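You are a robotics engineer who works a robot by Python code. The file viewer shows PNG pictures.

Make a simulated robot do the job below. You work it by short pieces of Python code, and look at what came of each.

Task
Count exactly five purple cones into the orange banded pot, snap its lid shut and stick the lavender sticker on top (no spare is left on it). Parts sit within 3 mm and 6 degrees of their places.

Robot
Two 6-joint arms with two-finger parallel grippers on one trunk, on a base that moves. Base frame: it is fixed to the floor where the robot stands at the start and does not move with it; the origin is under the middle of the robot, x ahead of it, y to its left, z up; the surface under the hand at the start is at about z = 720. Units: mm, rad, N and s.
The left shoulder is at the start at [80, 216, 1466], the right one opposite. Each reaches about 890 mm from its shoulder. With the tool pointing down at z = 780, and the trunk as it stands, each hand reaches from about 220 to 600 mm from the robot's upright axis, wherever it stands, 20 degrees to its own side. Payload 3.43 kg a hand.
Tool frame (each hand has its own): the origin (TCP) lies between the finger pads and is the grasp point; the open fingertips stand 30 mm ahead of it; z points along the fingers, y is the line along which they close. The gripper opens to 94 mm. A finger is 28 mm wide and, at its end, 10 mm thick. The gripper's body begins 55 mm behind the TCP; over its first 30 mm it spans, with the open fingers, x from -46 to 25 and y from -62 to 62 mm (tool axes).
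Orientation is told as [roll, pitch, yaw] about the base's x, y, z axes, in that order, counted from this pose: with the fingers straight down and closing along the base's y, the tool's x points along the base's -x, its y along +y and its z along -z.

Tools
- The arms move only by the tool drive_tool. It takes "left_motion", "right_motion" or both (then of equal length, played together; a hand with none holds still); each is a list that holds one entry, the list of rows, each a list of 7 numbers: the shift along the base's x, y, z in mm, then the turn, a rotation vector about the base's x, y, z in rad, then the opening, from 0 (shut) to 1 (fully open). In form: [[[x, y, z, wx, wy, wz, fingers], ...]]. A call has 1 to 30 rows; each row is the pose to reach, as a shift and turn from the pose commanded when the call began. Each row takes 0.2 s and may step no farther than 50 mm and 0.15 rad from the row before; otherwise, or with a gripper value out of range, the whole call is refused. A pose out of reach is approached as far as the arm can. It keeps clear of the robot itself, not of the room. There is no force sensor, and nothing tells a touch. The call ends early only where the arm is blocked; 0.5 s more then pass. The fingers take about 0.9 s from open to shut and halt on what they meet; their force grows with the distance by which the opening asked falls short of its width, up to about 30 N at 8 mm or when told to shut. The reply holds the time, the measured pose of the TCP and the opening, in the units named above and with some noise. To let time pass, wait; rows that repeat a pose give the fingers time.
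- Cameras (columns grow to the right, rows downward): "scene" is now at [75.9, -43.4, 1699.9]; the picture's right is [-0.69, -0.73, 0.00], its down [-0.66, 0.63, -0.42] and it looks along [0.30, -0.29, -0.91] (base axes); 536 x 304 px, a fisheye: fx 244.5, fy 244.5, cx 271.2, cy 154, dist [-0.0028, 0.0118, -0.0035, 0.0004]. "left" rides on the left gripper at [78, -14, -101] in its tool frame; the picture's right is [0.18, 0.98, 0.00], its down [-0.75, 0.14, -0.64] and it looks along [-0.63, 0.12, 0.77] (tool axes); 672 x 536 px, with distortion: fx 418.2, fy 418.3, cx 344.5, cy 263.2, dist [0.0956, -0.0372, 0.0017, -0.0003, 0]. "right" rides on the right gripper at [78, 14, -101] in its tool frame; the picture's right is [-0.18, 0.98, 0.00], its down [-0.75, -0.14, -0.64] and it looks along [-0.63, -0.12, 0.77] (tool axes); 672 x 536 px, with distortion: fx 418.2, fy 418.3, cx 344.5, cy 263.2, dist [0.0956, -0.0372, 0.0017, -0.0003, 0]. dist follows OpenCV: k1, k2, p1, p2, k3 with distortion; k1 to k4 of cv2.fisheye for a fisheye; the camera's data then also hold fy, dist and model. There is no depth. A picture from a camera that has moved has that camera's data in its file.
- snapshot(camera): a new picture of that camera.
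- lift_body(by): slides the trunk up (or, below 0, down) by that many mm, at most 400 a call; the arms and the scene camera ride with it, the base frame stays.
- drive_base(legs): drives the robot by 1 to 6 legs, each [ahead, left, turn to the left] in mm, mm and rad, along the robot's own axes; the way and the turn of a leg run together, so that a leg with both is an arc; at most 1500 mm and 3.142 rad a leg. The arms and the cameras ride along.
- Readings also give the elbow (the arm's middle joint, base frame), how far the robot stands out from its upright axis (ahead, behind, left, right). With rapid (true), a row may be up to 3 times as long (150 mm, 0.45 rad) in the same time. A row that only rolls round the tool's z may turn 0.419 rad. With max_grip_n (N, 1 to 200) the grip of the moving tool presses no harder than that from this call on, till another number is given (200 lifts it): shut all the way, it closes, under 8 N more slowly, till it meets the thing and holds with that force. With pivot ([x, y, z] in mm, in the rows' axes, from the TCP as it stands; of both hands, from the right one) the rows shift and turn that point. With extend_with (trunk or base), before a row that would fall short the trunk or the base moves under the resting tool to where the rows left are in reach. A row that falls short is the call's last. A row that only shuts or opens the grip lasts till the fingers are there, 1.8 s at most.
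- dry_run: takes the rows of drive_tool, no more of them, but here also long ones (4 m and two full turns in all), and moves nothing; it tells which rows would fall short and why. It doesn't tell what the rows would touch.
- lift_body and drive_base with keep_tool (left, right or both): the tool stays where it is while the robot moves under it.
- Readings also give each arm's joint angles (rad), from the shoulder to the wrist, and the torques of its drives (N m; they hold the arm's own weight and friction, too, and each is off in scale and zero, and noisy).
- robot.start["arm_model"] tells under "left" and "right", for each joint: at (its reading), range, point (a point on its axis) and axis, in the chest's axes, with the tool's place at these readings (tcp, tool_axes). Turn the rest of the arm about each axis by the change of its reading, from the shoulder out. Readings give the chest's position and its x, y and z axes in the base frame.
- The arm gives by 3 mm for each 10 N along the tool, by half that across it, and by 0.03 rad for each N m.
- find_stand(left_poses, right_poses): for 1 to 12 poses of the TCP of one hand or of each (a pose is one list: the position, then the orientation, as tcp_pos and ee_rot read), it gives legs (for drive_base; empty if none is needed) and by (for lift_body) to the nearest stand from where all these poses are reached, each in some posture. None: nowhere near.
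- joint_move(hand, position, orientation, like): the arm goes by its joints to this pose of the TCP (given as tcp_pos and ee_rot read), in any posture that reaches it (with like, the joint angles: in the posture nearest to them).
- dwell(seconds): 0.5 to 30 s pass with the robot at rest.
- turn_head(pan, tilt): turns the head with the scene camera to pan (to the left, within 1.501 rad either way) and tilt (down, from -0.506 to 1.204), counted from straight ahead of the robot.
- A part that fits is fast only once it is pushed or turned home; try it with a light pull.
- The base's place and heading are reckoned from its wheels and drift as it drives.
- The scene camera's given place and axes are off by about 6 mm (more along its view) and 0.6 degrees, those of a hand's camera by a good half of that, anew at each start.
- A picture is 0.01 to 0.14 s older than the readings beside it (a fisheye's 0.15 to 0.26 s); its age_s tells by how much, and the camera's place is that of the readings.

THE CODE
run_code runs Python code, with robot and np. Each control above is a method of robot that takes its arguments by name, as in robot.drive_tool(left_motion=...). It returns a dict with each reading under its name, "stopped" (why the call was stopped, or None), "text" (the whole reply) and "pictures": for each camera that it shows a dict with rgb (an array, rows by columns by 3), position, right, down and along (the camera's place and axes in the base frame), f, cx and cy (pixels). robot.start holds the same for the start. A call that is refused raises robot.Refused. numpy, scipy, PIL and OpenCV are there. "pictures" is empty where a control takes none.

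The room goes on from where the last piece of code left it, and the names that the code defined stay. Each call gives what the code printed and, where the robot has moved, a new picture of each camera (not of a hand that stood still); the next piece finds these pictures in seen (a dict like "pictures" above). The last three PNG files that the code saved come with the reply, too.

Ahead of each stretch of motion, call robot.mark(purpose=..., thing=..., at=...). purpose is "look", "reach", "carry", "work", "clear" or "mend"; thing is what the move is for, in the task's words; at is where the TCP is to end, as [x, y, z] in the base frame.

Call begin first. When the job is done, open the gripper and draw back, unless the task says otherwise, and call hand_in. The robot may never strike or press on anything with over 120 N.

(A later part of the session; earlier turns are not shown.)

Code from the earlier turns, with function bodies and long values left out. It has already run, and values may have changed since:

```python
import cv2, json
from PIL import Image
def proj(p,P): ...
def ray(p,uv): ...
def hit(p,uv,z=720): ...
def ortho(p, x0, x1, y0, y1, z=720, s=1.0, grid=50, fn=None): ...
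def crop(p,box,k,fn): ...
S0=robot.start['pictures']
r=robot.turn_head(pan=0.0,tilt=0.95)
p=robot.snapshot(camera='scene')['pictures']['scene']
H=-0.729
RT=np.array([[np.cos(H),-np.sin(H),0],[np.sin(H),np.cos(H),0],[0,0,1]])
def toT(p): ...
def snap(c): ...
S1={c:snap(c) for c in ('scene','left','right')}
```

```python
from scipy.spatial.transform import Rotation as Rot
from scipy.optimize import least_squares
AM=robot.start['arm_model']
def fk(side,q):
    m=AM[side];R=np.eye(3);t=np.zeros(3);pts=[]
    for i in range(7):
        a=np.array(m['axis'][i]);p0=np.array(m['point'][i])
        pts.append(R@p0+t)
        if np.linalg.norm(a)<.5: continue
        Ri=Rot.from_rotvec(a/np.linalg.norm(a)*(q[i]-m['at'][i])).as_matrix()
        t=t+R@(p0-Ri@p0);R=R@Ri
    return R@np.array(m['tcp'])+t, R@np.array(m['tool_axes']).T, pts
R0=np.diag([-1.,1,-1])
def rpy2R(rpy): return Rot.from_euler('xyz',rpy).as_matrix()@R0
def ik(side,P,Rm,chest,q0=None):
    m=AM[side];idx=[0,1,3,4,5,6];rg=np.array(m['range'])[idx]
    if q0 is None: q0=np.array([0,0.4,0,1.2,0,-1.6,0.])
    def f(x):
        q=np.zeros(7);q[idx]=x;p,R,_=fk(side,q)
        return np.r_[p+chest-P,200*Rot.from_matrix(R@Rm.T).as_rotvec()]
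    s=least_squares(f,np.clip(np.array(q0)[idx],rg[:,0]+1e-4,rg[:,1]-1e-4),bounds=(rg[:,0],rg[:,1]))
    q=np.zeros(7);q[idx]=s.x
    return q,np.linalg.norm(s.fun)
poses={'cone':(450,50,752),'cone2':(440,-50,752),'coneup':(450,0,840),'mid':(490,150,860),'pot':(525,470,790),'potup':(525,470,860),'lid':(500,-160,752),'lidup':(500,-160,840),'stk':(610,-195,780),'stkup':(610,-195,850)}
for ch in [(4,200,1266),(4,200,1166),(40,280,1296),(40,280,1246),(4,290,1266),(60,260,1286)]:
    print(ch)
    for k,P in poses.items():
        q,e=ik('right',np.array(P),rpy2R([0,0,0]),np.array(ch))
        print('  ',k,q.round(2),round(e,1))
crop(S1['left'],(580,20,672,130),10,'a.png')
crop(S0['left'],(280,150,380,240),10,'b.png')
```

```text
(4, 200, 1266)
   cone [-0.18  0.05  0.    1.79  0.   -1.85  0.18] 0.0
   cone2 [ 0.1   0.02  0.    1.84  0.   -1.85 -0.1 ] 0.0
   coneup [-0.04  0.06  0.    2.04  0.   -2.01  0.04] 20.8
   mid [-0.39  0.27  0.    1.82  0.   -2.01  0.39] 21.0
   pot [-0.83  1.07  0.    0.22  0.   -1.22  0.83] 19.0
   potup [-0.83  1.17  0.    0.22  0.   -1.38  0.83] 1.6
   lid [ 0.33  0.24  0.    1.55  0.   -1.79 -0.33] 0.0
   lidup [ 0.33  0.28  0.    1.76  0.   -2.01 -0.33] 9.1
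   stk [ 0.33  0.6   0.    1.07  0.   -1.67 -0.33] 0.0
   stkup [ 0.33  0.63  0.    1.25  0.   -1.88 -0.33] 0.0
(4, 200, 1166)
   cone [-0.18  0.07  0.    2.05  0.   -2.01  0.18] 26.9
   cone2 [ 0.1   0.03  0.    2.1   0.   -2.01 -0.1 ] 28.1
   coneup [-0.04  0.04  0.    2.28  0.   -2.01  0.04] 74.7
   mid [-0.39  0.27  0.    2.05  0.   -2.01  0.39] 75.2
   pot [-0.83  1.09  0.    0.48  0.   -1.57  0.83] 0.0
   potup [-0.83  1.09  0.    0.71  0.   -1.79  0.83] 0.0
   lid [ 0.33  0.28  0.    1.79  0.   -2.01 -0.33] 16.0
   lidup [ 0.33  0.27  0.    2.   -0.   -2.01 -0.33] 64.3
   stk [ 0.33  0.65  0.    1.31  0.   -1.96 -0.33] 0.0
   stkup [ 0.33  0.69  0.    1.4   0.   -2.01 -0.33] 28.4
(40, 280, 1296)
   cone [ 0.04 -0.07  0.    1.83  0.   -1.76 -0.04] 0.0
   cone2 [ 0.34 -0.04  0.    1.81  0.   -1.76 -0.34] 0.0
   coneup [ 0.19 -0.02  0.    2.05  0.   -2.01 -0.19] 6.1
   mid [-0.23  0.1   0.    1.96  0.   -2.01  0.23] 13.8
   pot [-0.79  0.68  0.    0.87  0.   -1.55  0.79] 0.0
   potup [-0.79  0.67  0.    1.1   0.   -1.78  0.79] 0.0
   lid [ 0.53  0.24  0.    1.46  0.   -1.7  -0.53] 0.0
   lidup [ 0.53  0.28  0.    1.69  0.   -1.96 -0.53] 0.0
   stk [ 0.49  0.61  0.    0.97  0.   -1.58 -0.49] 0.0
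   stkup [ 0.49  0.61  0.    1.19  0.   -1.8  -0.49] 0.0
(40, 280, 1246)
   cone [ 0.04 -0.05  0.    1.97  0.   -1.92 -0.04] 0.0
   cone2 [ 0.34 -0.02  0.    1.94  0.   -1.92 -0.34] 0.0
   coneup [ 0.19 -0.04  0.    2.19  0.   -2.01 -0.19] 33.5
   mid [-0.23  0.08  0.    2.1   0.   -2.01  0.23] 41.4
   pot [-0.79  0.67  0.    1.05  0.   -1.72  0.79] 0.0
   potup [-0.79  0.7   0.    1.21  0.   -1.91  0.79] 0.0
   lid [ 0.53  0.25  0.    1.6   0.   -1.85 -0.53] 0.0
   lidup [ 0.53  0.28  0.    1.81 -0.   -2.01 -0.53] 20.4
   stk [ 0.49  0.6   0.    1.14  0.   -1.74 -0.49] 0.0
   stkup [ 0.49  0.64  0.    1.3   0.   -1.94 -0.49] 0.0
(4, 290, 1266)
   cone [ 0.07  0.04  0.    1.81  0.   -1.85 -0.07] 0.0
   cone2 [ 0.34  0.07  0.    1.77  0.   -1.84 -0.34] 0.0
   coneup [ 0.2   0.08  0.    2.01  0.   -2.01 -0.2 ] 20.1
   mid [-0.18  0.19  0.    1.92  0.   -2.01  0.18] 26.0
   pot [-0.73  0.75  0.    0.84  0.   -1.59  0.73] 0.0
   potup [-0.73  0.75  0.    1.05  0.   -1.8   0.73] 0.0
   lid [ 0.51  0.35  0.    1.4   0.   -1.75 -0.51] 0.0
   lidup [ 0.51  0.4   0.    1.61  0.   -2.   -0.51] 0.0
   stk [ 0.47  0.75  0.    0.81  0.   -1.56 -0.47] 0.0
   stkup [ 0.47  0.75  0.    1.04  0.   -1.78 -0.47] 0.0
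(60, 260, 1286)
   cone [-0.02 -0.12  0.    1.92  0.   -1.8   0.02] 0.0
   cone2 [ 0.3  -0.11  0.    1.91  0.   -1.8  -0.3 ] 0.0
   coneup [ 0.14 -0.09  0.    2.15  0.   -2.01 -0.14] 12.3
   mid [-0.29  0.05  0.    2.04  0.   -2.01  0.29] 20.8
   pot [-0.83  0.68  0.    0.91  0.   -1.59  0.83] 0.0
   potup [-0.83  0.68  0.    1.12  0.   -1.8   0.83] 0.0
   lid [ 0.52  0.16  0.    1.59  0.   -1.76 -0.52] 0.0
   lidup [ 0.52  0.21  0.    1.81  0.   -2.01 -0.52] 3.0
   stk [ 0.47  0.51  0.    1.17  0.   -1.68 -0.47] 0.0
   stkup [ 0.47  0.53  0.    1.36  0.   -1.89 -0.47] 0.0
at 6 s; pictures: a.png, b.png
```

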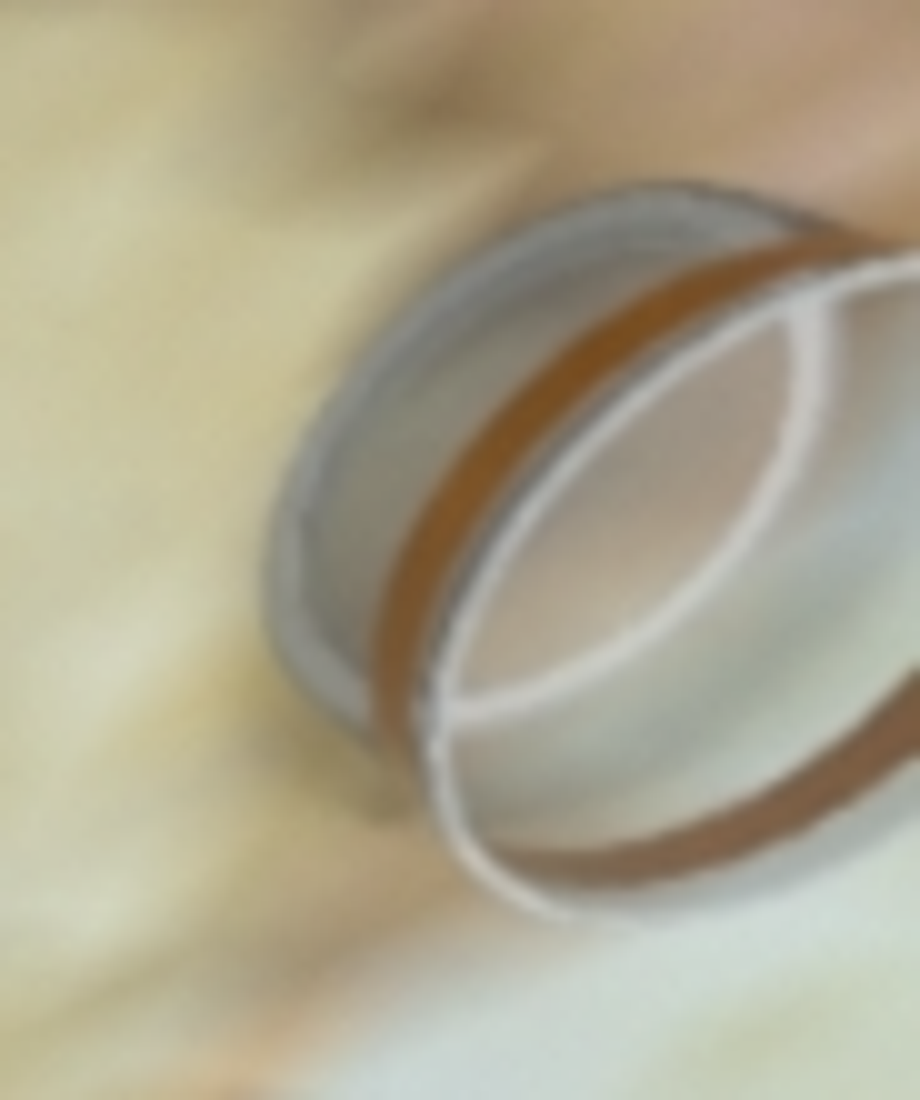

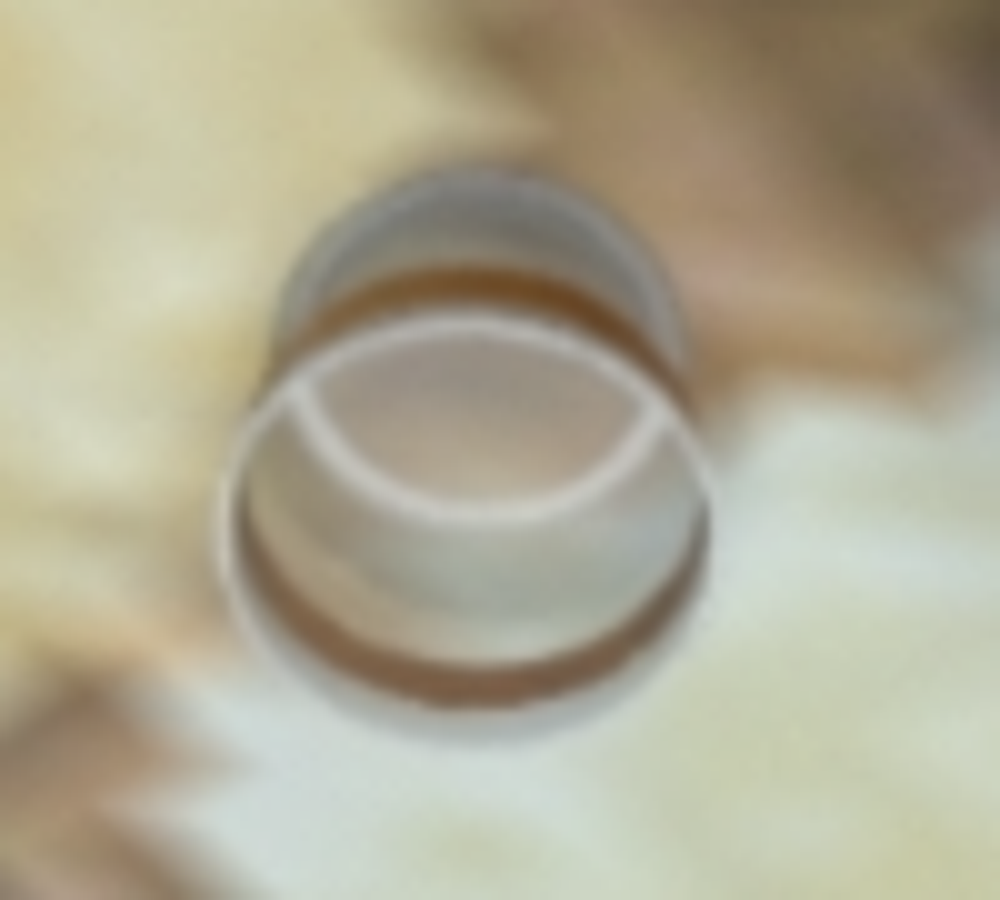

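```python
robot.mark(purpose='reach',thing='purple cones',at=list(RT@np.array([449,-150,833.])))
r=robot.lift_body(by=-155)
S2={c:snap(c) for c in ('scene','left','right')}
print(r['text'])
crop(S2['right'],(0,0,672,400),2,'a.png')
r=robot.drive_base(legs=[[15,100,0]])
print(r['text'])
S3={c:snap(c) for c in ('scene','left','right')}
crop(S3['right'],(0,0,672,400),2,'b.png')
```

```text
time_s: 8.4
left_tcp_pos: [516.9, -219.0, 906.4]
left_ee_rot: [0.0, -0.003, -0.731]
left_gripper_width: 94.1
left_joint angles: [-0.475, 0.496, 0.0, 1.515, 0.0, -2.007, 0.475]
left_joint torques: [1.34, 16.71, 0.31, 6.0, 0.0, 0.11, -0.02]
left_elbow: [408.6, 62.9, 1009.4]
right_tcp_pos: [170.6, -489.5, 834.1]
right_ee_rot: [0.001, -0.001, -0.73]
right_gripper_width: 94.2
right_joint angles: [0.559, 0.258, 0.0, 1.648, 0.0, -1.904, -0.559]
right_joint torques: [0.57, 11.1, 1.4, 8.27, 0.01, 0.2, -0.09]
right_elbow: [84.5, -190.6, 971.1]
trunk travel left (down, up): [-642.0, 198.0]
robot x, y, heading: [136.2, 146.9, -0.729]
stands out: [584.0, 400.0, 374.0, 511.0]
chest position: [132.6, 147.0, 1311.1]
chest axes: [[0.7454, -0.6666, 0.0001], [0.6666, 0.7454, 0.0], [-0.0001, 0.0, 1.0]]
head pan, tilt: [-0.002, 0.948]
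time_s: 10.2
left_tcp_pos: [596.1, -157.0, 905.8]
left_ee_rot: [0.0, -0.003, -0.731]
left_gripper_width: 94.1
left_joint angles: [-0.475, 0.494, 0.0, 1.515, 0.0, -2.009, 0.475]
left_joint torques: [1.12, 16.9, 0.37, 6.28, 0.03, 0.04, 0.0]
left_elbow: [487.4, 128.6, 1010.1]
right_tcp_pos: [249.5, -426.4, 834.1]
right_ee_rot: [0.001, -0.001, -0.73]
right_gripper_width: 94.2
right_joint angles: [0.557, 0.258, 0.0, 1.646, 0.0, -1.904, -0.557]
right_joint torques: [0.81, 10.81, 1.35, 8.36, -0.07, 0.07, -0.09]
right_elbow: [161.4, -125.9, 971.8]
trunk travel left (down, up): [-643.0, 197.0]
robot x, y, heading: [209.4, 212.6, -0.723]
stands out: [584.0, 398.0, 350.0, 511.0]
chest position: [210.1, 208.8, 1310.9]
chest axes: [[0.7454, -0.6667, -0.0003], [0.6667, 0.7454, 0.0004], [-0.0001, -0.0005, 1.0]]
head pan, tilt: [-0.002, 0.948]
at 10 s; pictures: scene, right, left, a.png, b.png
```

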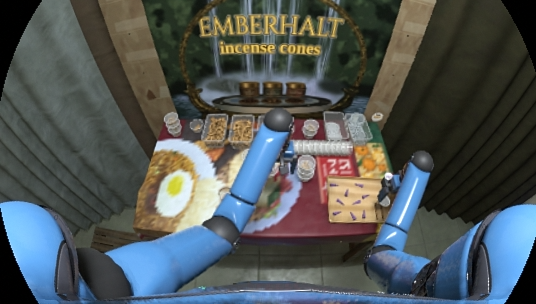

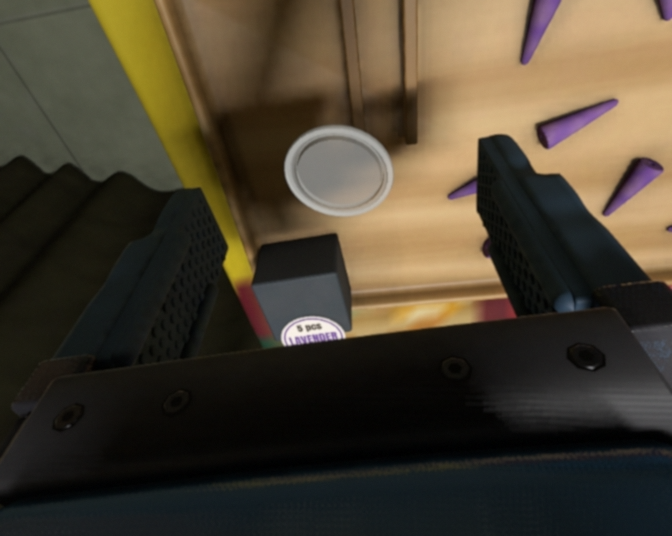

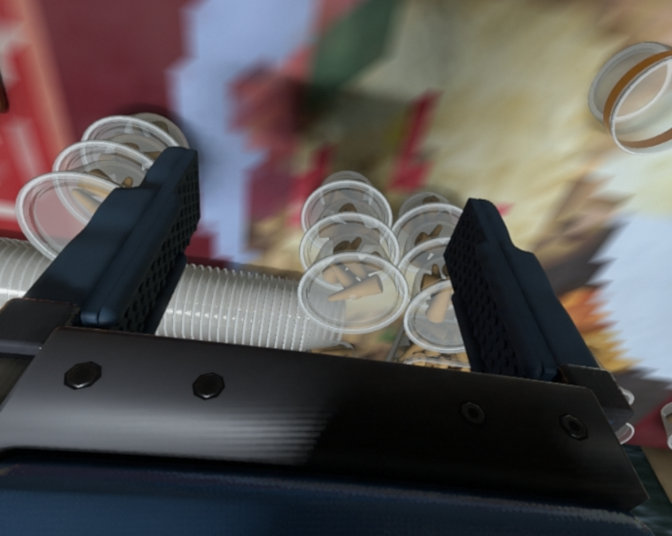

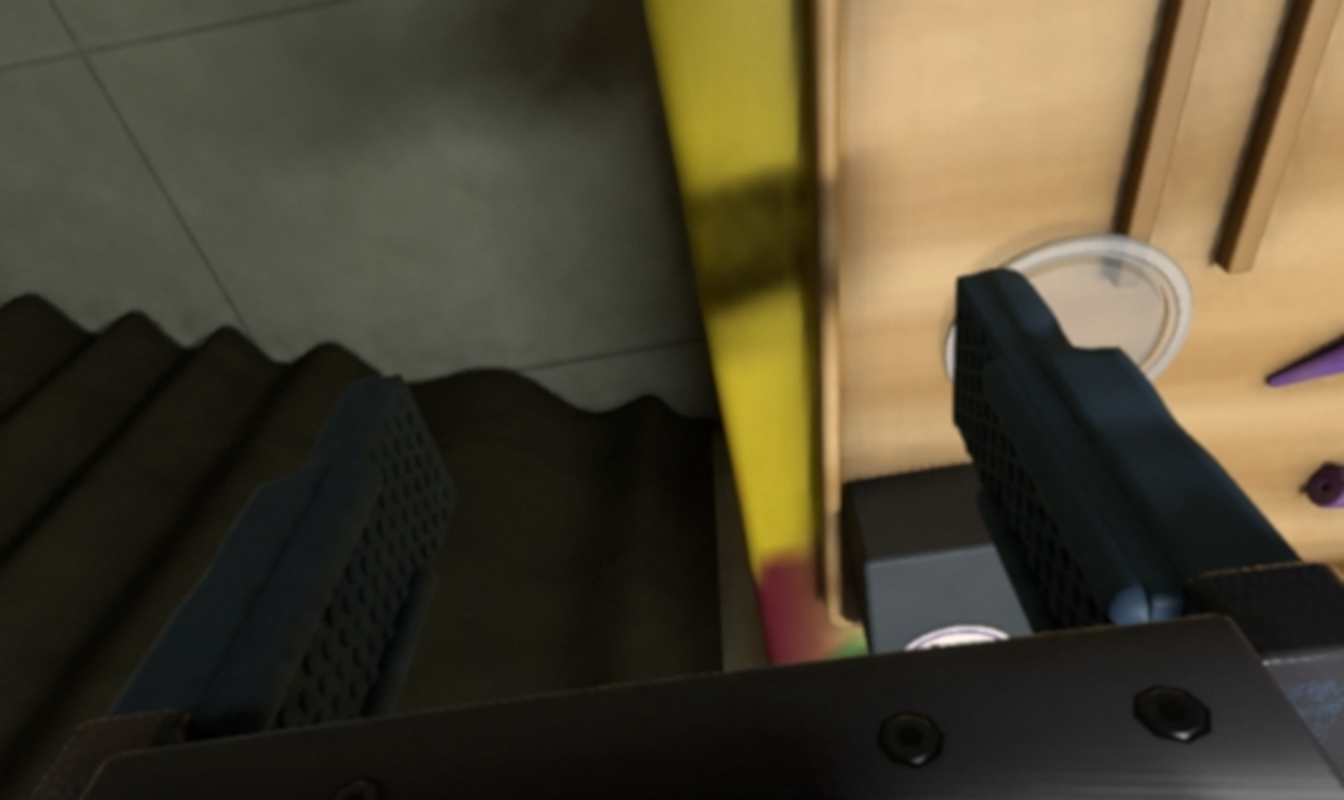

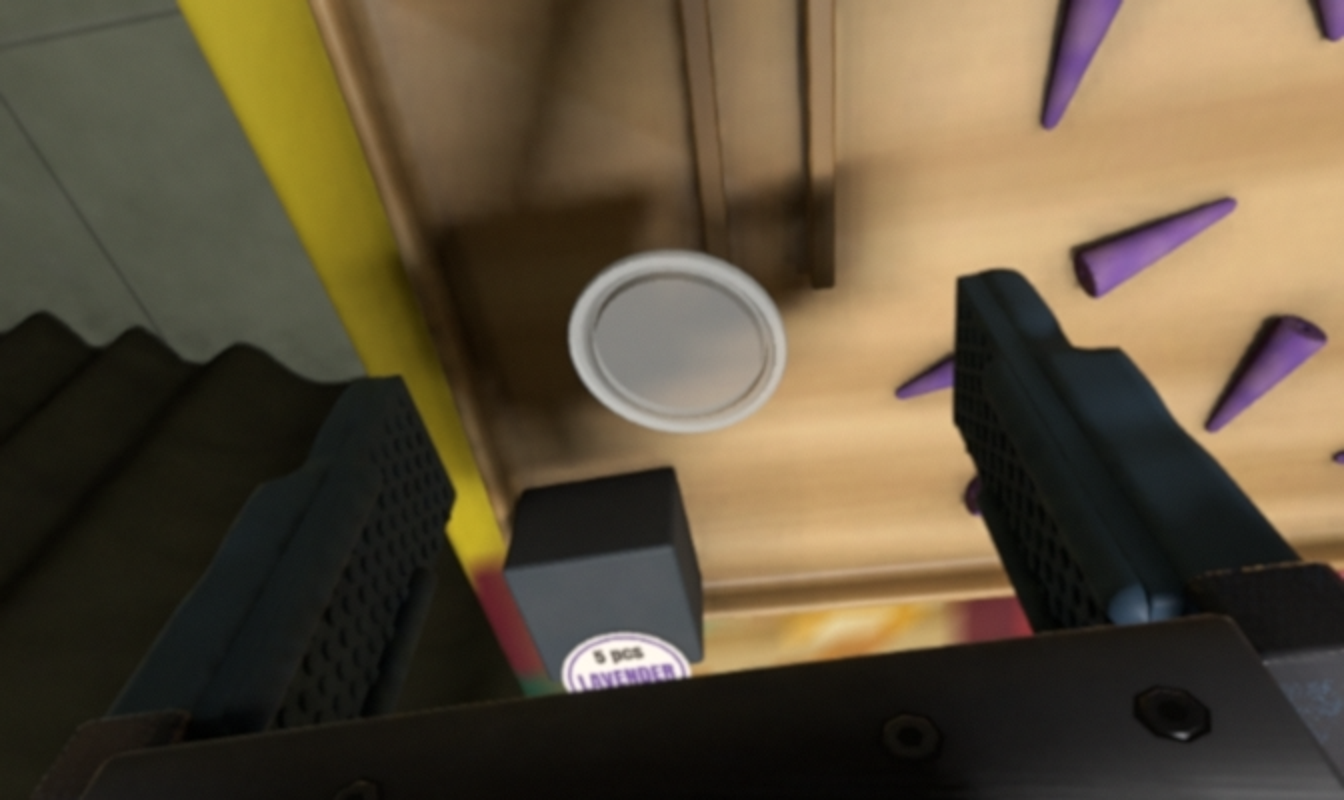

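```python
def zoom(p,box,k,fn,gamma=1.0,step=10,marks=None):
    x0,y0,x1,y1=box
    a=p['rgb'].astype(np.float32)/255
    a=(a**gamma*255).astype(np.uint8)
    M=np.array([[k,0,-k*x0],[0,k,-k*y0]],np.float32)   # pixel centre x0 -> 0
    im=cv2.warpAffine(a,M,((x1-x0)*k,(y1-y0)*k),flags=cv2.INTER_CUBIC)
    for x in range(-(-x0//step)*step,x1,step):
        cv2.line(im,((x-x0)*k,0),((x-x0)*k,8),(0,255,255),1);cv2.putText(im,str(x),((x-x0)*k-12,20),0,0.4,(0,255,255),1)
    for y in range(-(-y0//step)*step,y1,step):
        cv2.line(im,(0,(y-y0)*k),(8,(y-y0)*k),(0,255,255),1);cv2.putText(im,str(y),(10,(y-y0)*k+4),0,0.4,(0,255,255),1)
    if marks is not None:
        for m in marks:
            for u,v in np.atleast_2d(m):
                if np.isfinite(u): cv2.circle(im,(int(round((u-x0)*k)),int(round((v-y0)*k))),1,(255,0,0),-1)
    Image.fromarray(im).save(fn)
zoom(S3['right'],(240,110,430,360),6,'a.png',0.7)
zoom(S1['right'],(380,20,550,240),6,'b.png',0.7)
zoom(S2['right'],(410,100,640,340),6,'c.png',0.7)
```

```text
at 10 s; pictures: a.png, b.png, c.png
```

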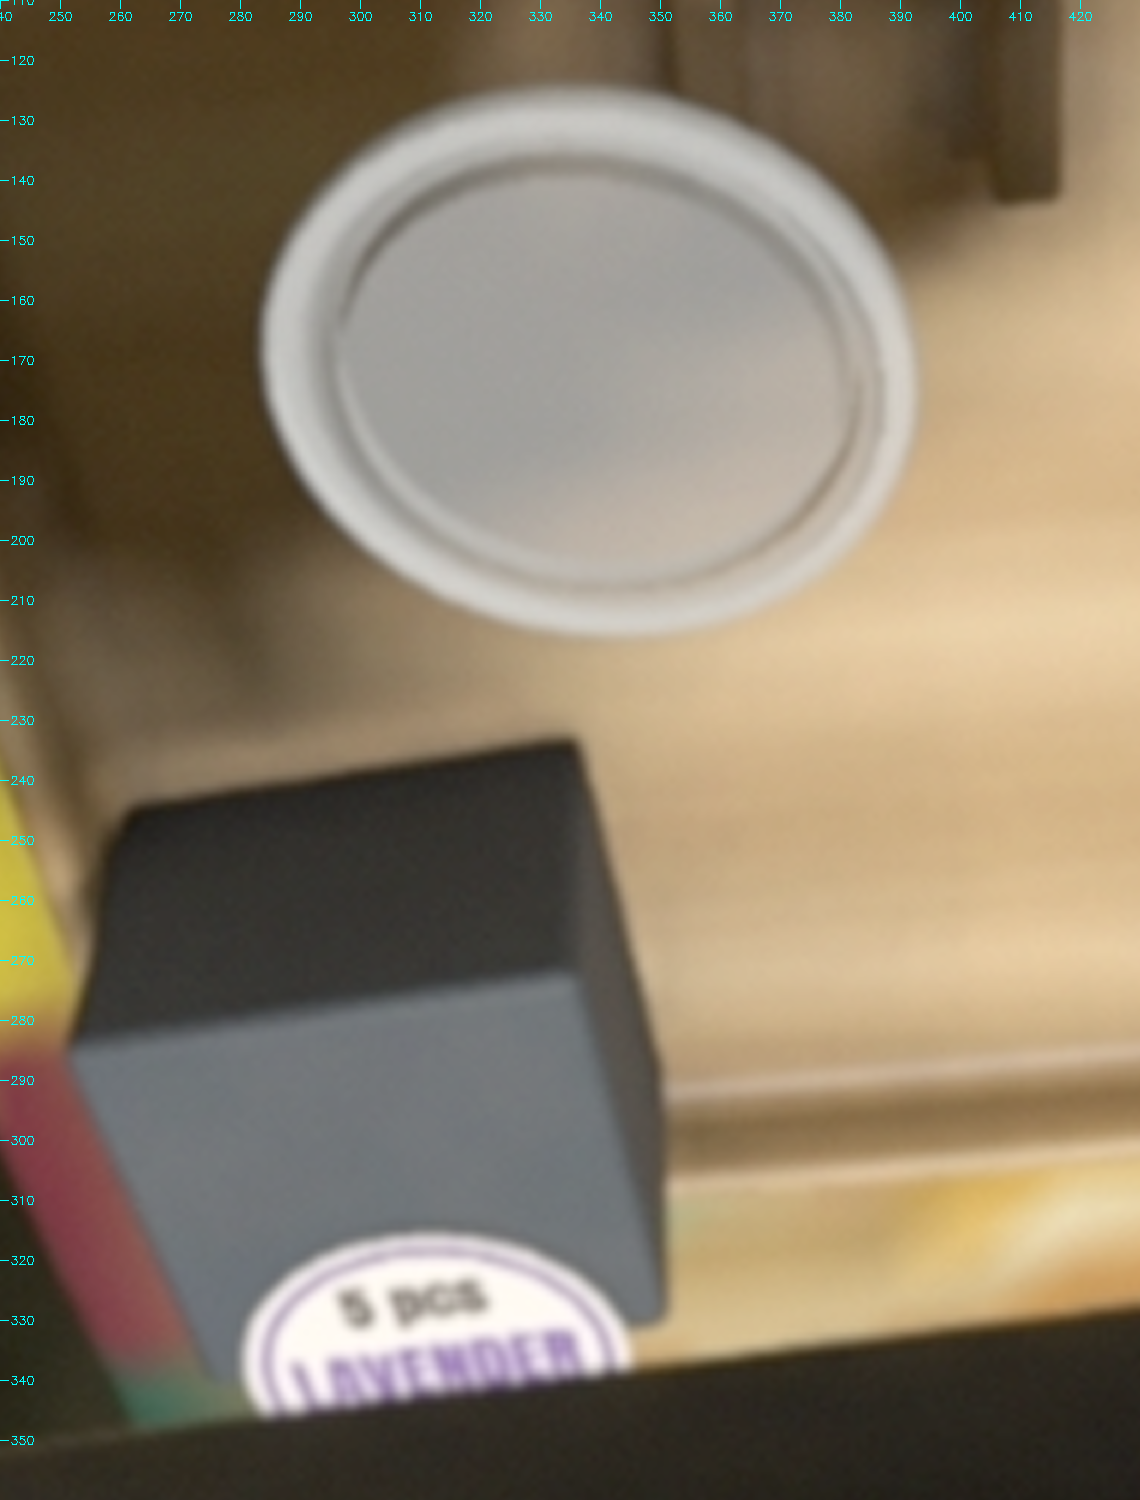

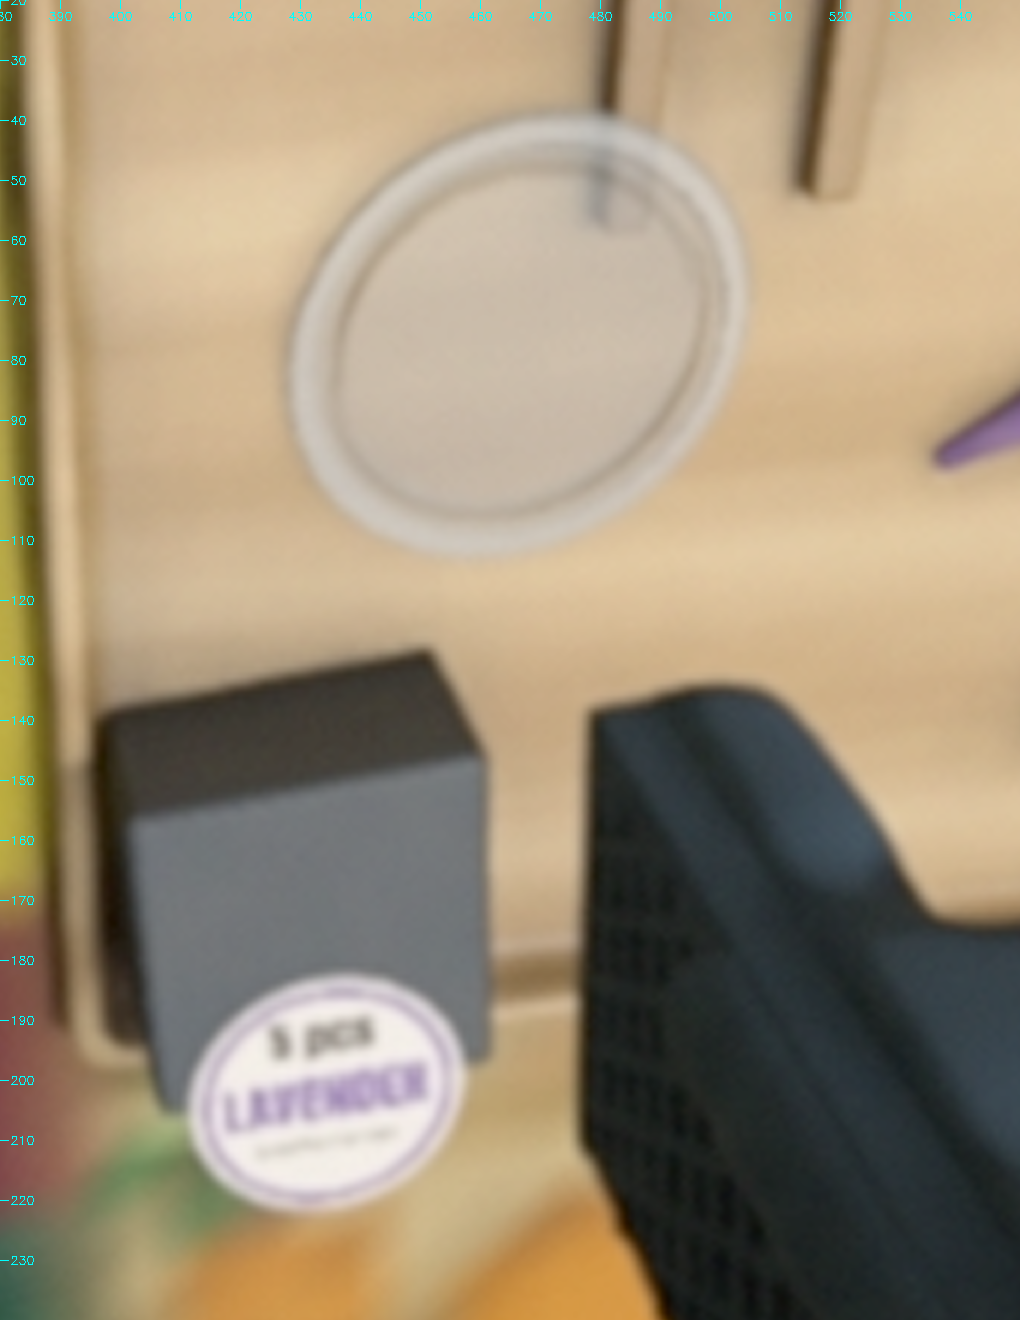

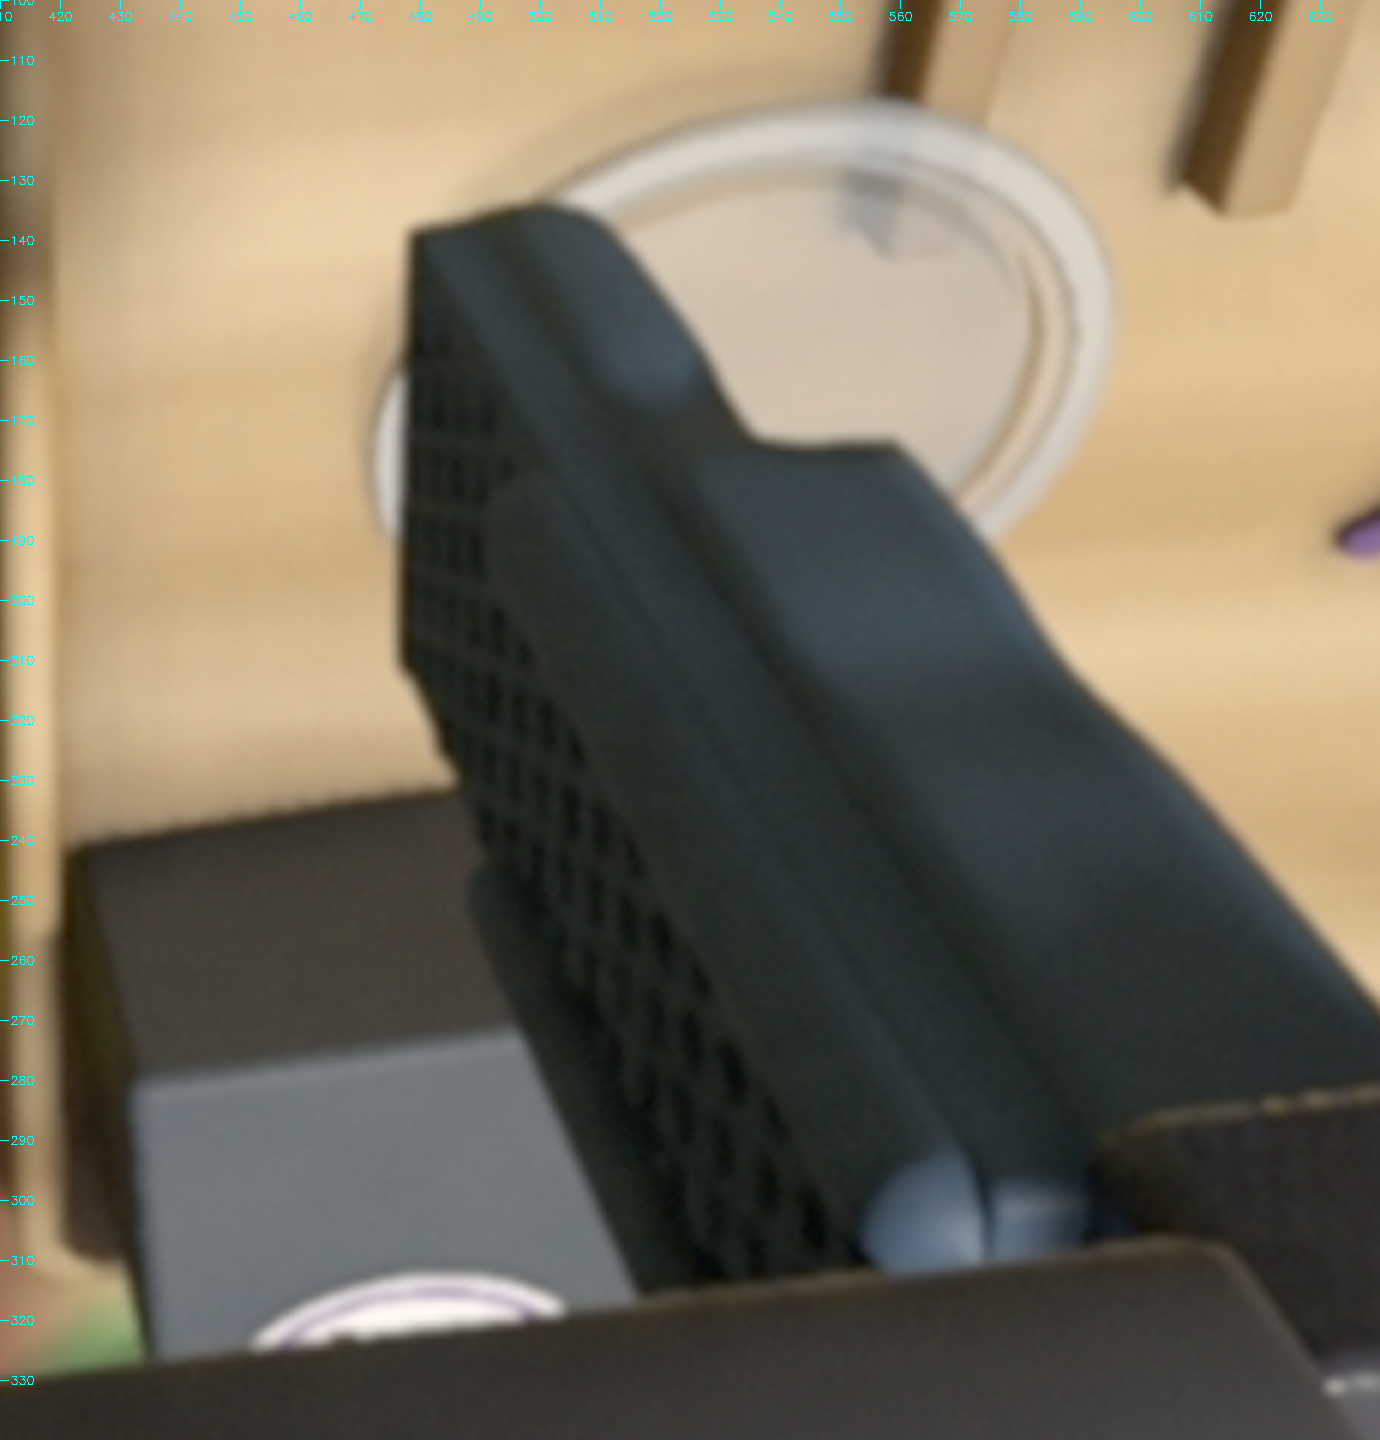

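```python
def tri(obs):
    A=np.zeros((3,3));b=np.zeros(3)
    for p,uv in obs:
        d=ray(p,uv)[0];M=np.eye(3)-np.outer(d,d);A+=M;b+=M@p['position']
    X=np.linalg.solve(A,b)
    return X.round(1),[ (proj(p,X)[0]-uv).round(1).tolist() for p,uv in obs]
a,b,c=S1['right'],S2['right'],S3['right']
for p in (a,b,c): print(p['position'].round(1))
print('top near R',tri([(a,(401.5,156.5)),(b,(432,281.5)),(c,(251.5,284.7))]))
print('top near L',tri([(a,(461,145.7)),(c,(336,272))]))
print('top far R',tri([(a,(407,205.5)),(c,(275.5,340.3))]))
print('top far L',tri([(a,(461.8,196.5)),(c,(351,330))]))
print('bot near L',tri([(a,(451.5,128.3)),(c,(336,233))]))
print('bot near R',tri([(a,(397.5,139.5)),(b,(424,241)),(c,(261,244.7))]))
print('rail end top',tri([(a,(516,53.2)),(b,(614,136.5)),(c,(406,143.8))]))
print('cone tip',tri([(a,(536,97)),(b,(633,190)),(c,(448,197.5))]))
def edgepts(p,ctr,rmin,rmax,n=72,chan=None,sign=-1,a0=0,a1=360,ax=(1,1)):
    g=p['rgb'].astype(np.float32)
    g=g[...,2] if chan is None else chan(g)
    g=cv2.GaussianBlur(g.astype(np.float32),(0,0),0.7)
    out=[]
    rs=np.arange(rmin,rmax,0.1)
    for t in np.radians(np.linspace(a0,a1,n,endpoint=False)):
        xs=ctr[0]+rs*np.cos(t)*ax[0];ys=ctr[1]+rs*np.sin(t)*ax[1]
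        from scipy.ndimage import map_coordinates
        v=map_coordinates(g,[ys,xs],order=3,mode='nearest')
        d=np.gradient(v)*sign;i=np.argmax(d);out.append((xs[i],ys[i]))
    return np.array(out)
def circ(c,r,tilt=(0,0),n=120):
    t=np.linspace(0,2*np.pi,n,endpoint=False)
    return np.array(c)+np.c_[r*np.cos(t),r*np.sin(t),0*t]@Rot.from_rotvec([tilt[0],tilt[1],0]).as_matrix().T
def fitcirc(obs,x0,free=(0,1,2,3,4,5)):
    x0=np.array(x0,float);free=list(free);rays=[ray(p,uv) for p,uv in obs]
    def f(y):
        x=x0.copy();x[free]=y
        nrm=Rot.from_rotvec([x[4],x[5],0]).apply([0,0,1]);res=[]
        for (p,uv),d in zip(obs,rays):
            o=p['position'];P=o+d*(((x[:3]-o)@nrm)/(d@nrm))[:,None]
            res.append(np.linalg.norm(P-x[:3],axis=1)-x[3])
        return np.concatenate(res)
    s=least_squares(f,x0[free],loss='soft_l1',f_scale=0.3);x=x0.copy();x[free]=s.x
    return x,np.median(np.abs(s.fun))
e1=edgepts(a,(466.5,75.5),32,46);e3=edgepts(c,(338,170),48,62,ax=(1,0.84))
x,res=fitcirc([(a,e1),(c,e3)],[500,-160,732,29,0,0]);print(x.round(2),res)
print(fitcirc([(c,e3)],[500,-160,732,29,0,0.2],free=(0,1,3,4,5)))
print(fitcirc([(a,e1)],[500,-160,732,29,0,0.2],free=(0,1,3,4,5)))
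zoom(c,(270,110,410,230),6,'a.png',marks=[e3,proj(c,circ(x[:3],x[3],x[4:]))])
zoom(a,(410,20,520,130),6,'b.png',marks=[e1,proj(a,circ(x[:3],x[3],x[4:]))])
```

```text
[ 376.7 -236.7 1088.5]
[ 376.2 -236.5  935.8]
[ 392.2 -136.8  934.1]
top near R (array([ 540.8, -218.2,  761.1]), [[1.2, 0.5], [-0.9, -2.0], [-0.9, 1.2]])
top near L (array([ 541.9, -169.8,  758. ]), [[0.2, 0.2], [-0.4, -0.4]])
top far R (array([ 589.7, -218.5,  759.8]), [[0.1, 0.1], [-0.2, -0.2]])
top far L (array([ 589.8, -169.7,  759.4]), [[0.1, 0.0], [-0.1, -0.1]])
bot near L (array([ 542.6, -170.4,  719.8]), [[0.1, 0.2], [-0.2, -0.2]])
bot near R (array([ 541.2, -217.9,  724. ]), [[1.2, -0.6], [-1.9, -0.7], [0.2, 1.4]])
rail end top (array([ 487.5, -123.1,  732. ]), [[1.1, -0.3], [-0.9, -1.4], [-0.7, 1.7]])
cone tip (array([ 527.6, -101.7,  724. ]), [[0.9, -0.3], [-0.9, -0.2], [-0.6, 0.4]])
[ 4.9982e+02 -1.6009e+02  7.2730e+02  2.9320e+01  9.0000e-02  1.2000e-01] 0.251913940890498
(array([ 4.97216673e+02, -1.59673523e+02,  7.32000000e+02,  2.89690198e+01,
        1.02996496e-01,  1.27985668e-01]), np.float64(0.12736567956511635))
(array([ 4.98484102e+02, -1.61224034e+02,  7.32000000e+02,  2.87427998e+01,
        1.19975564e-01,  1.43164462e-01]), np.float64(0.07117175501137751))
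at 10 s; pictures: a.png, b.png
```

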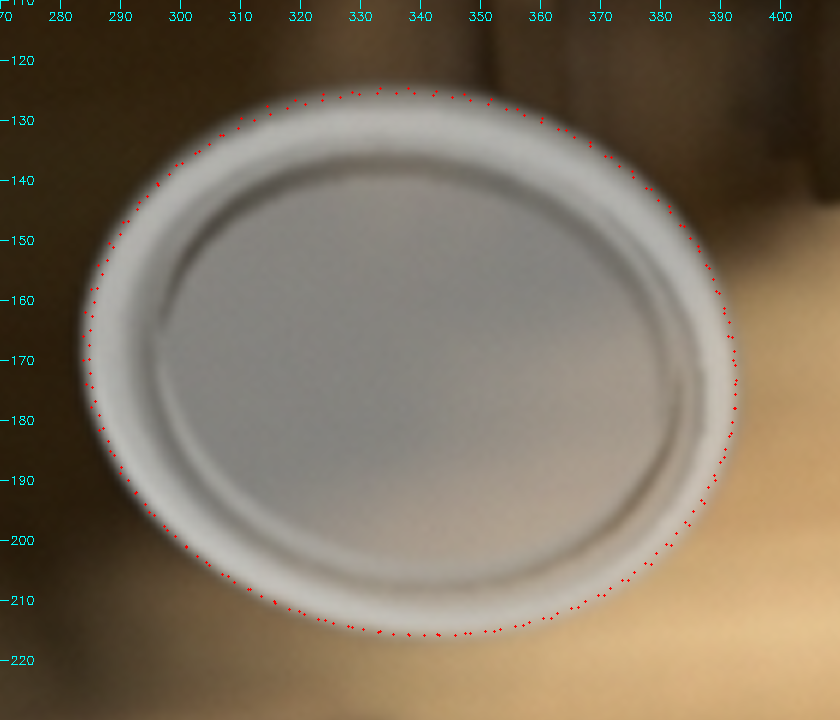

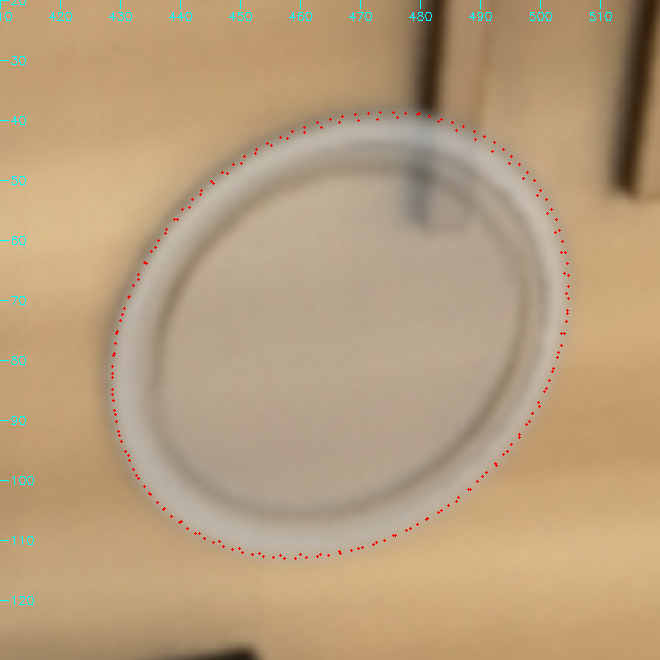

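```python
from scipy.interpolate import PchipInterpolator, CubicSpline
from scipy.spatial.transform import Slerp
last=r
def meas(side,rr=None):
    rr=rr or last
    return RT.T@np.array(rr[side+'_tcp_pos']), RT.T@rpy2R(rr[side+'_ee_rot']), rr[side+'_gripper_width']
def ori(yaw=0,tilt=0,roll=0):
    # degrees, table frame; tilt>0 swings the fingers forward (away from the camera side)
    return Rot.from_euler('z',yaw,degrees=True).as_matrix()@Rot.from_euler('y',-tilt,degrees=True).as_matrix()@Rot.from_euler('x',roll,degrees=True).as_matrix()@R0
CMD={s:list(meas(s)) for s in ('left','right')}
for s in CMD: CMD[s][2]=94.0
def path(side,wps,n=None,vmax=42,wmax=0.13):
    P=[CMD[side][0]]+[np.array(w[0],float) for w in wps]
    Rs=[CMD[side][1]];G=[CMD[side][2]]
    for w in wps:
        Rs.append(Rs[-1] if w[1] is None else w[1]);G.append(G[-1] if w[2] is None else w[2])
    P=np.array(P);rv=np.array([Rot.from_matrix(R@Rs[0].T).as_rotvec() for R in Rs])
    dl=np.maximum.reduce([np.linalg.norm(np.diff(P,axis=0),axis=1)/vmax,np.array([Rot.from_matrix(Rs[i+1]@Rs[i].T).magnitude() for i in range(len(wps))])/wmax,np.full(len(wps),0.3)])
    dl=np.array([max(d,w[3]) if len(w)>3 else d for d,w in zip(dl,wps)])
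    s=np.r_[0,np.cumsum(dl)]
    F=PchipInterpolator(s,np.c_[P,rv,G],axis=0)
    N=n or int(np.ceil(s[-1]))+2
    while True:
        w=np.ones(N)
        if N>=4: w[0]=w[-1]=0.35;w[1]=w[-2]=0.8
        ss=np.cumsum(w)/w.sum()*s[-1];X=F(np.minimum(ss,s[-1]))
        XX=np.vstack([np.r_[P[0],0,0,0,G[0]],X])
        dp=np.linalg.norm(np.diff(XX[:,:3],axis=0),axis=1).max()
        rr=Rot.from_rotvec(XX[:,3:6]);dw=(rr[1:]*rr[:-1].inv()).magnitude().max()
        if (dp<49 and dw<0.147) or n: break
        N+=1
    return [(x[:3],Rot.from_rotvec(x[3:6]).as_matrix()@Rs[0],float(x[6])) for x in X]
def rows(side,seq):
    p0,Rc,_=CMD[side]
    return [[list(map(float,np.r_[RT@(p-p0),RT@Rot.from_matrix(R@Rc.T).as_rotvec(),np.clip(g/94,0,1)])) for p,R,g in seq]]
def show(side):
    p,R,g=meas(side);c=CMD[side]
    print(side,'meas',p.round(1),'err',(p-c[0]).round(1),'rot err',Rot.from_matrix(R@c[1].T).as_rotvec().round(3),'grip',g,'q',last[side+'_joint angles'])
def play(left=None,right=None,dry=False,**kw):
    global last
    seqs={k:v for k,v in (('left',left),('right',right)) if v}
    N=max(len(v) for v in seqs.values())
    seqs={k:v+[v[-1]]*(N-len(v)) for k,v in seqs.items()}
    if dry:
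        print(N,robot.dry_run(**{k+'_motion':rows(k,v[:30]) for k,v in seqs.items()})['text']);return
    for i in range(0,N,30):
        last=robot.drive_tool(**{k+'_motion':rows(k,v[i:i+30]) for k,v in seqs.items()},**kw)
        for k,v in seqs.items(): CMD[k]=list(v[i:i+30][-1])
        if last['stopped']:
            print('STOPPED',last['stopped']);print(last['text']);break
    print('t',last['time_s'],'rows',N)
    for k in seqs: show(k)
    return last
def mark(purpose,thing,P): robot.mark(purpose=purpose,thing=thing,at=[float(round(v,1)) for v in RT@np.array(P,float)])
VIEWS={}
def view(cam,name):
    rr=robot.snapshot(camera=cam);p=toT(rr['pictures'][cam])
    if cam!='scene':
        src=rr if cam+'_tcp_pos' in rr else last
        p['tcp'],p['Rt'],p['g']=meas(cam,src)
    VIEWS[name]=p;return p
rr=robot.snapshot(camera='right');print(rr.keys())
c=view('right','r3');l=view('left','l3')
def totool(p):
    q=dict(p);q['position']=p['Rt'].T@(p['position']-p['tcp'])
    for k in ('right','down','along'): q[k]=p['Rt'].T@p[k]
    return q
ct=totool(c);print({k:ct[k].round(4) for k in ('position','right','down','along')})
print(hit(ct,[(478.3,138.5),(476.5,210.5),(200,188.5),(227,247)],z=30).round(1))
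zoom(c,(150,170,250,290),8,'a.png',0.5);zoom(c,(450,120,560,240),8,'b.png',0.5)
sc=view('scene','s3');ortho(sc,380,680,-260,120,z=726,s=3,grid=20,fn='c.png')
print(hit(S1['right'],[(0,120),(95,130),(180,147),(255,157),(350,183)],0).round(0))
```

```text
dict_keys(['stopped', 'text', 'taken', 'pictures'])
{'position': array([  77.8223,   15.0441, -100.0629]), 'right': array([-1.836e-01,  9.831e-01,  1.000e-04]), 'down': array([-0.755 , -0.141 , -0.6404]), 'along': array([-0.6295, -0.1177,  0.7681])}
[[ 14.5  46.8  30. ]
 [-13.   46.8  30. ]
 [ 13.8 -48.1  30. ]
 [-12.3 -48.3  30. ]]
[[  641. -1177.     0.]
 [  704.  -961.     0.]
 [  784.  -767.     0.]
 [  847.  -578.     0.]
 [  974.  -333.     0.]]
at 10 s; pictures: a.png, b.png, c.png
```

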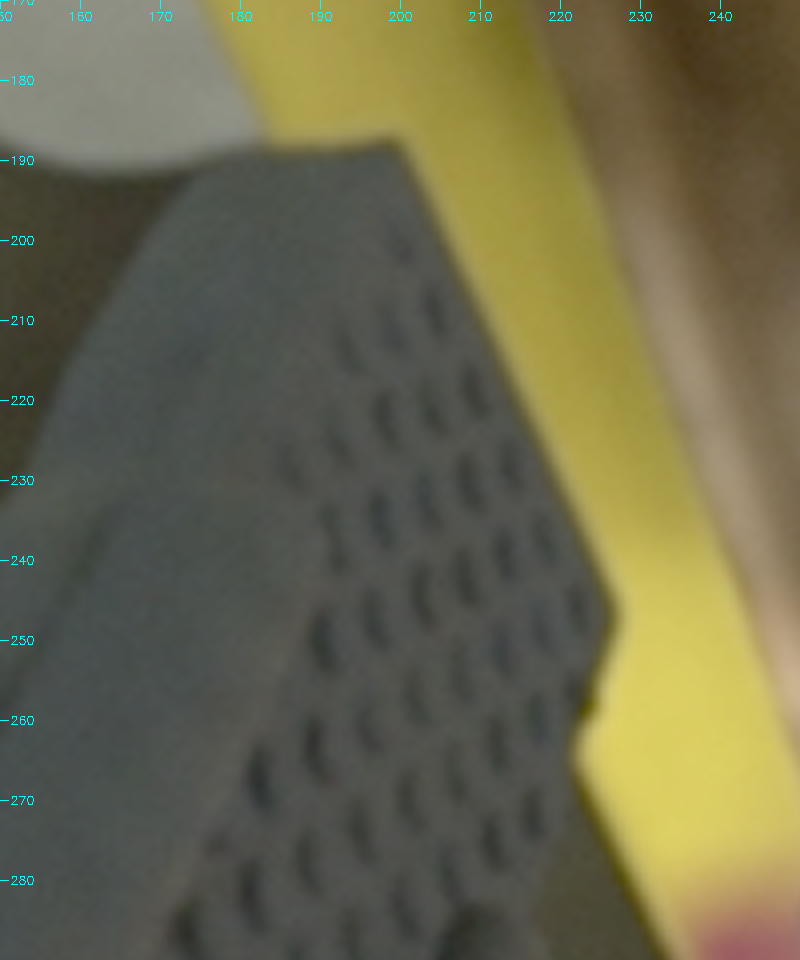

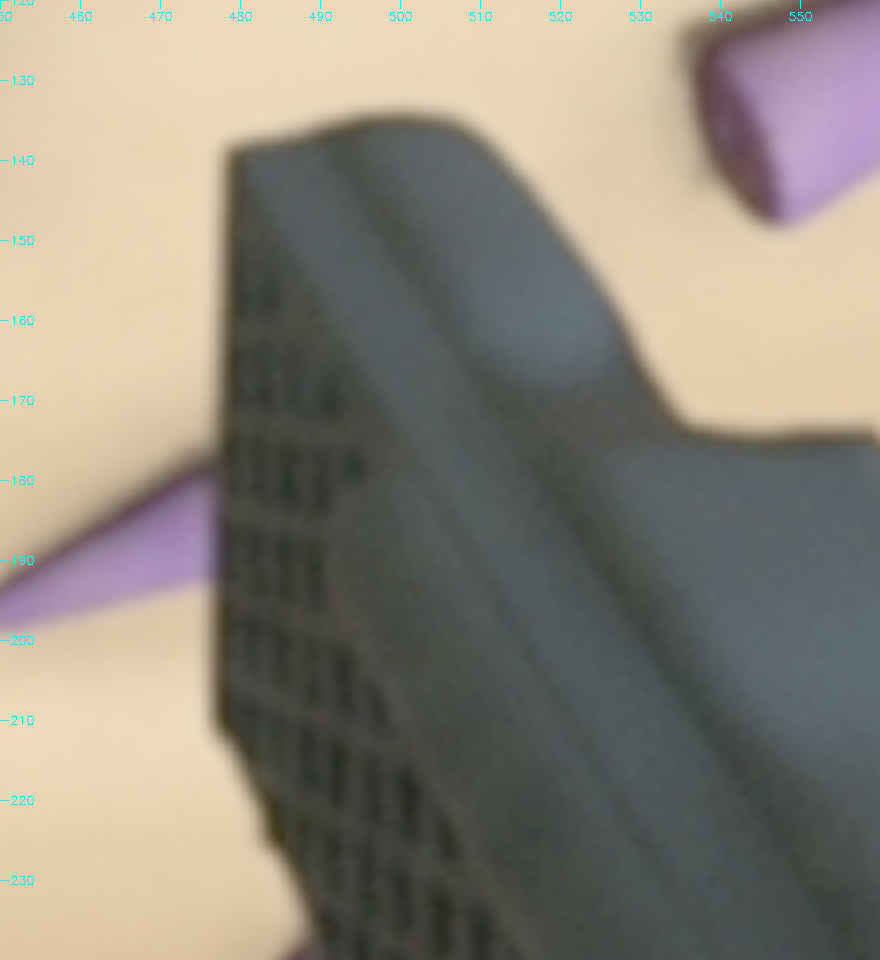

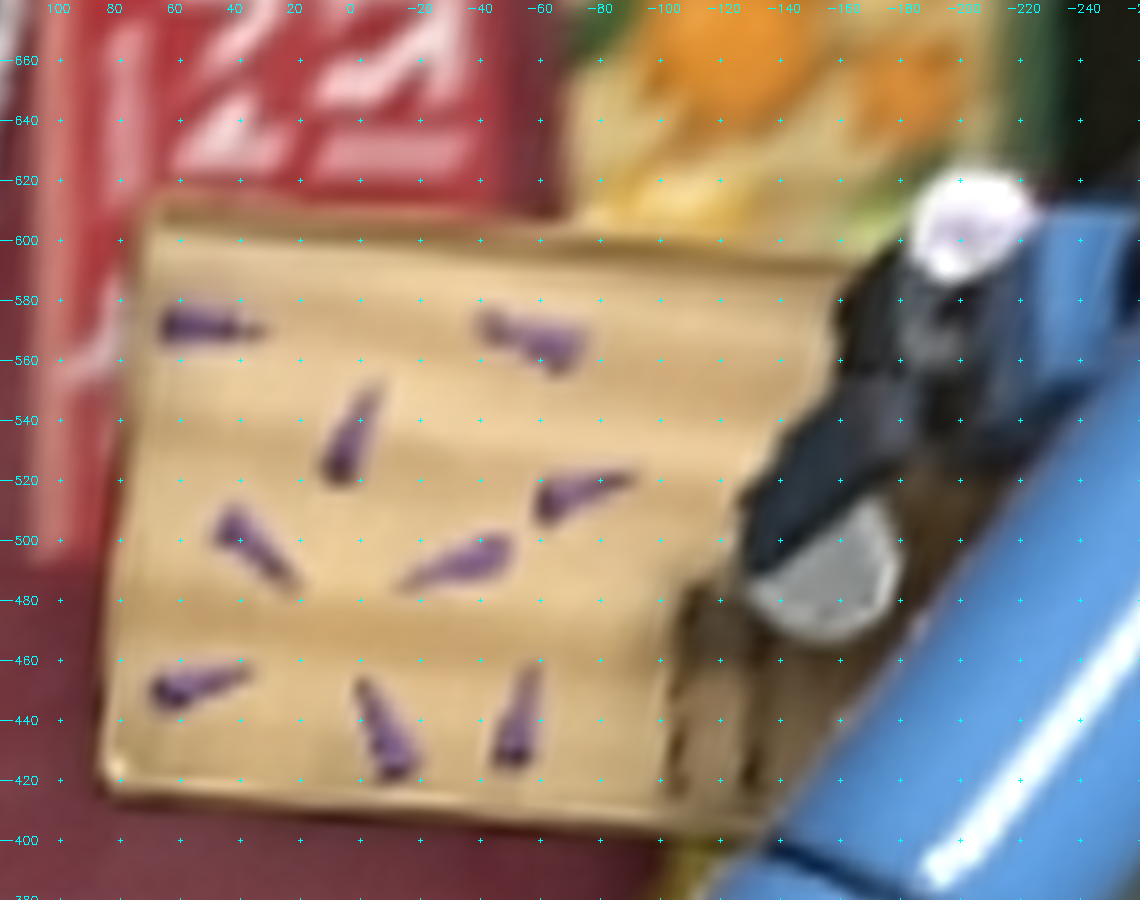

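```python
sl=path('left',[((535,470,880),ori(-55,12),None),((522,585,805),ori(-90,30),None)])
sr=path('right',[((446,-64,800),ori(-11),30)],n=len(sl))
play(left=sl,right=sr,dry=True)
```

```text
15 every row is in reach
at 10 s; pictures: scene
```

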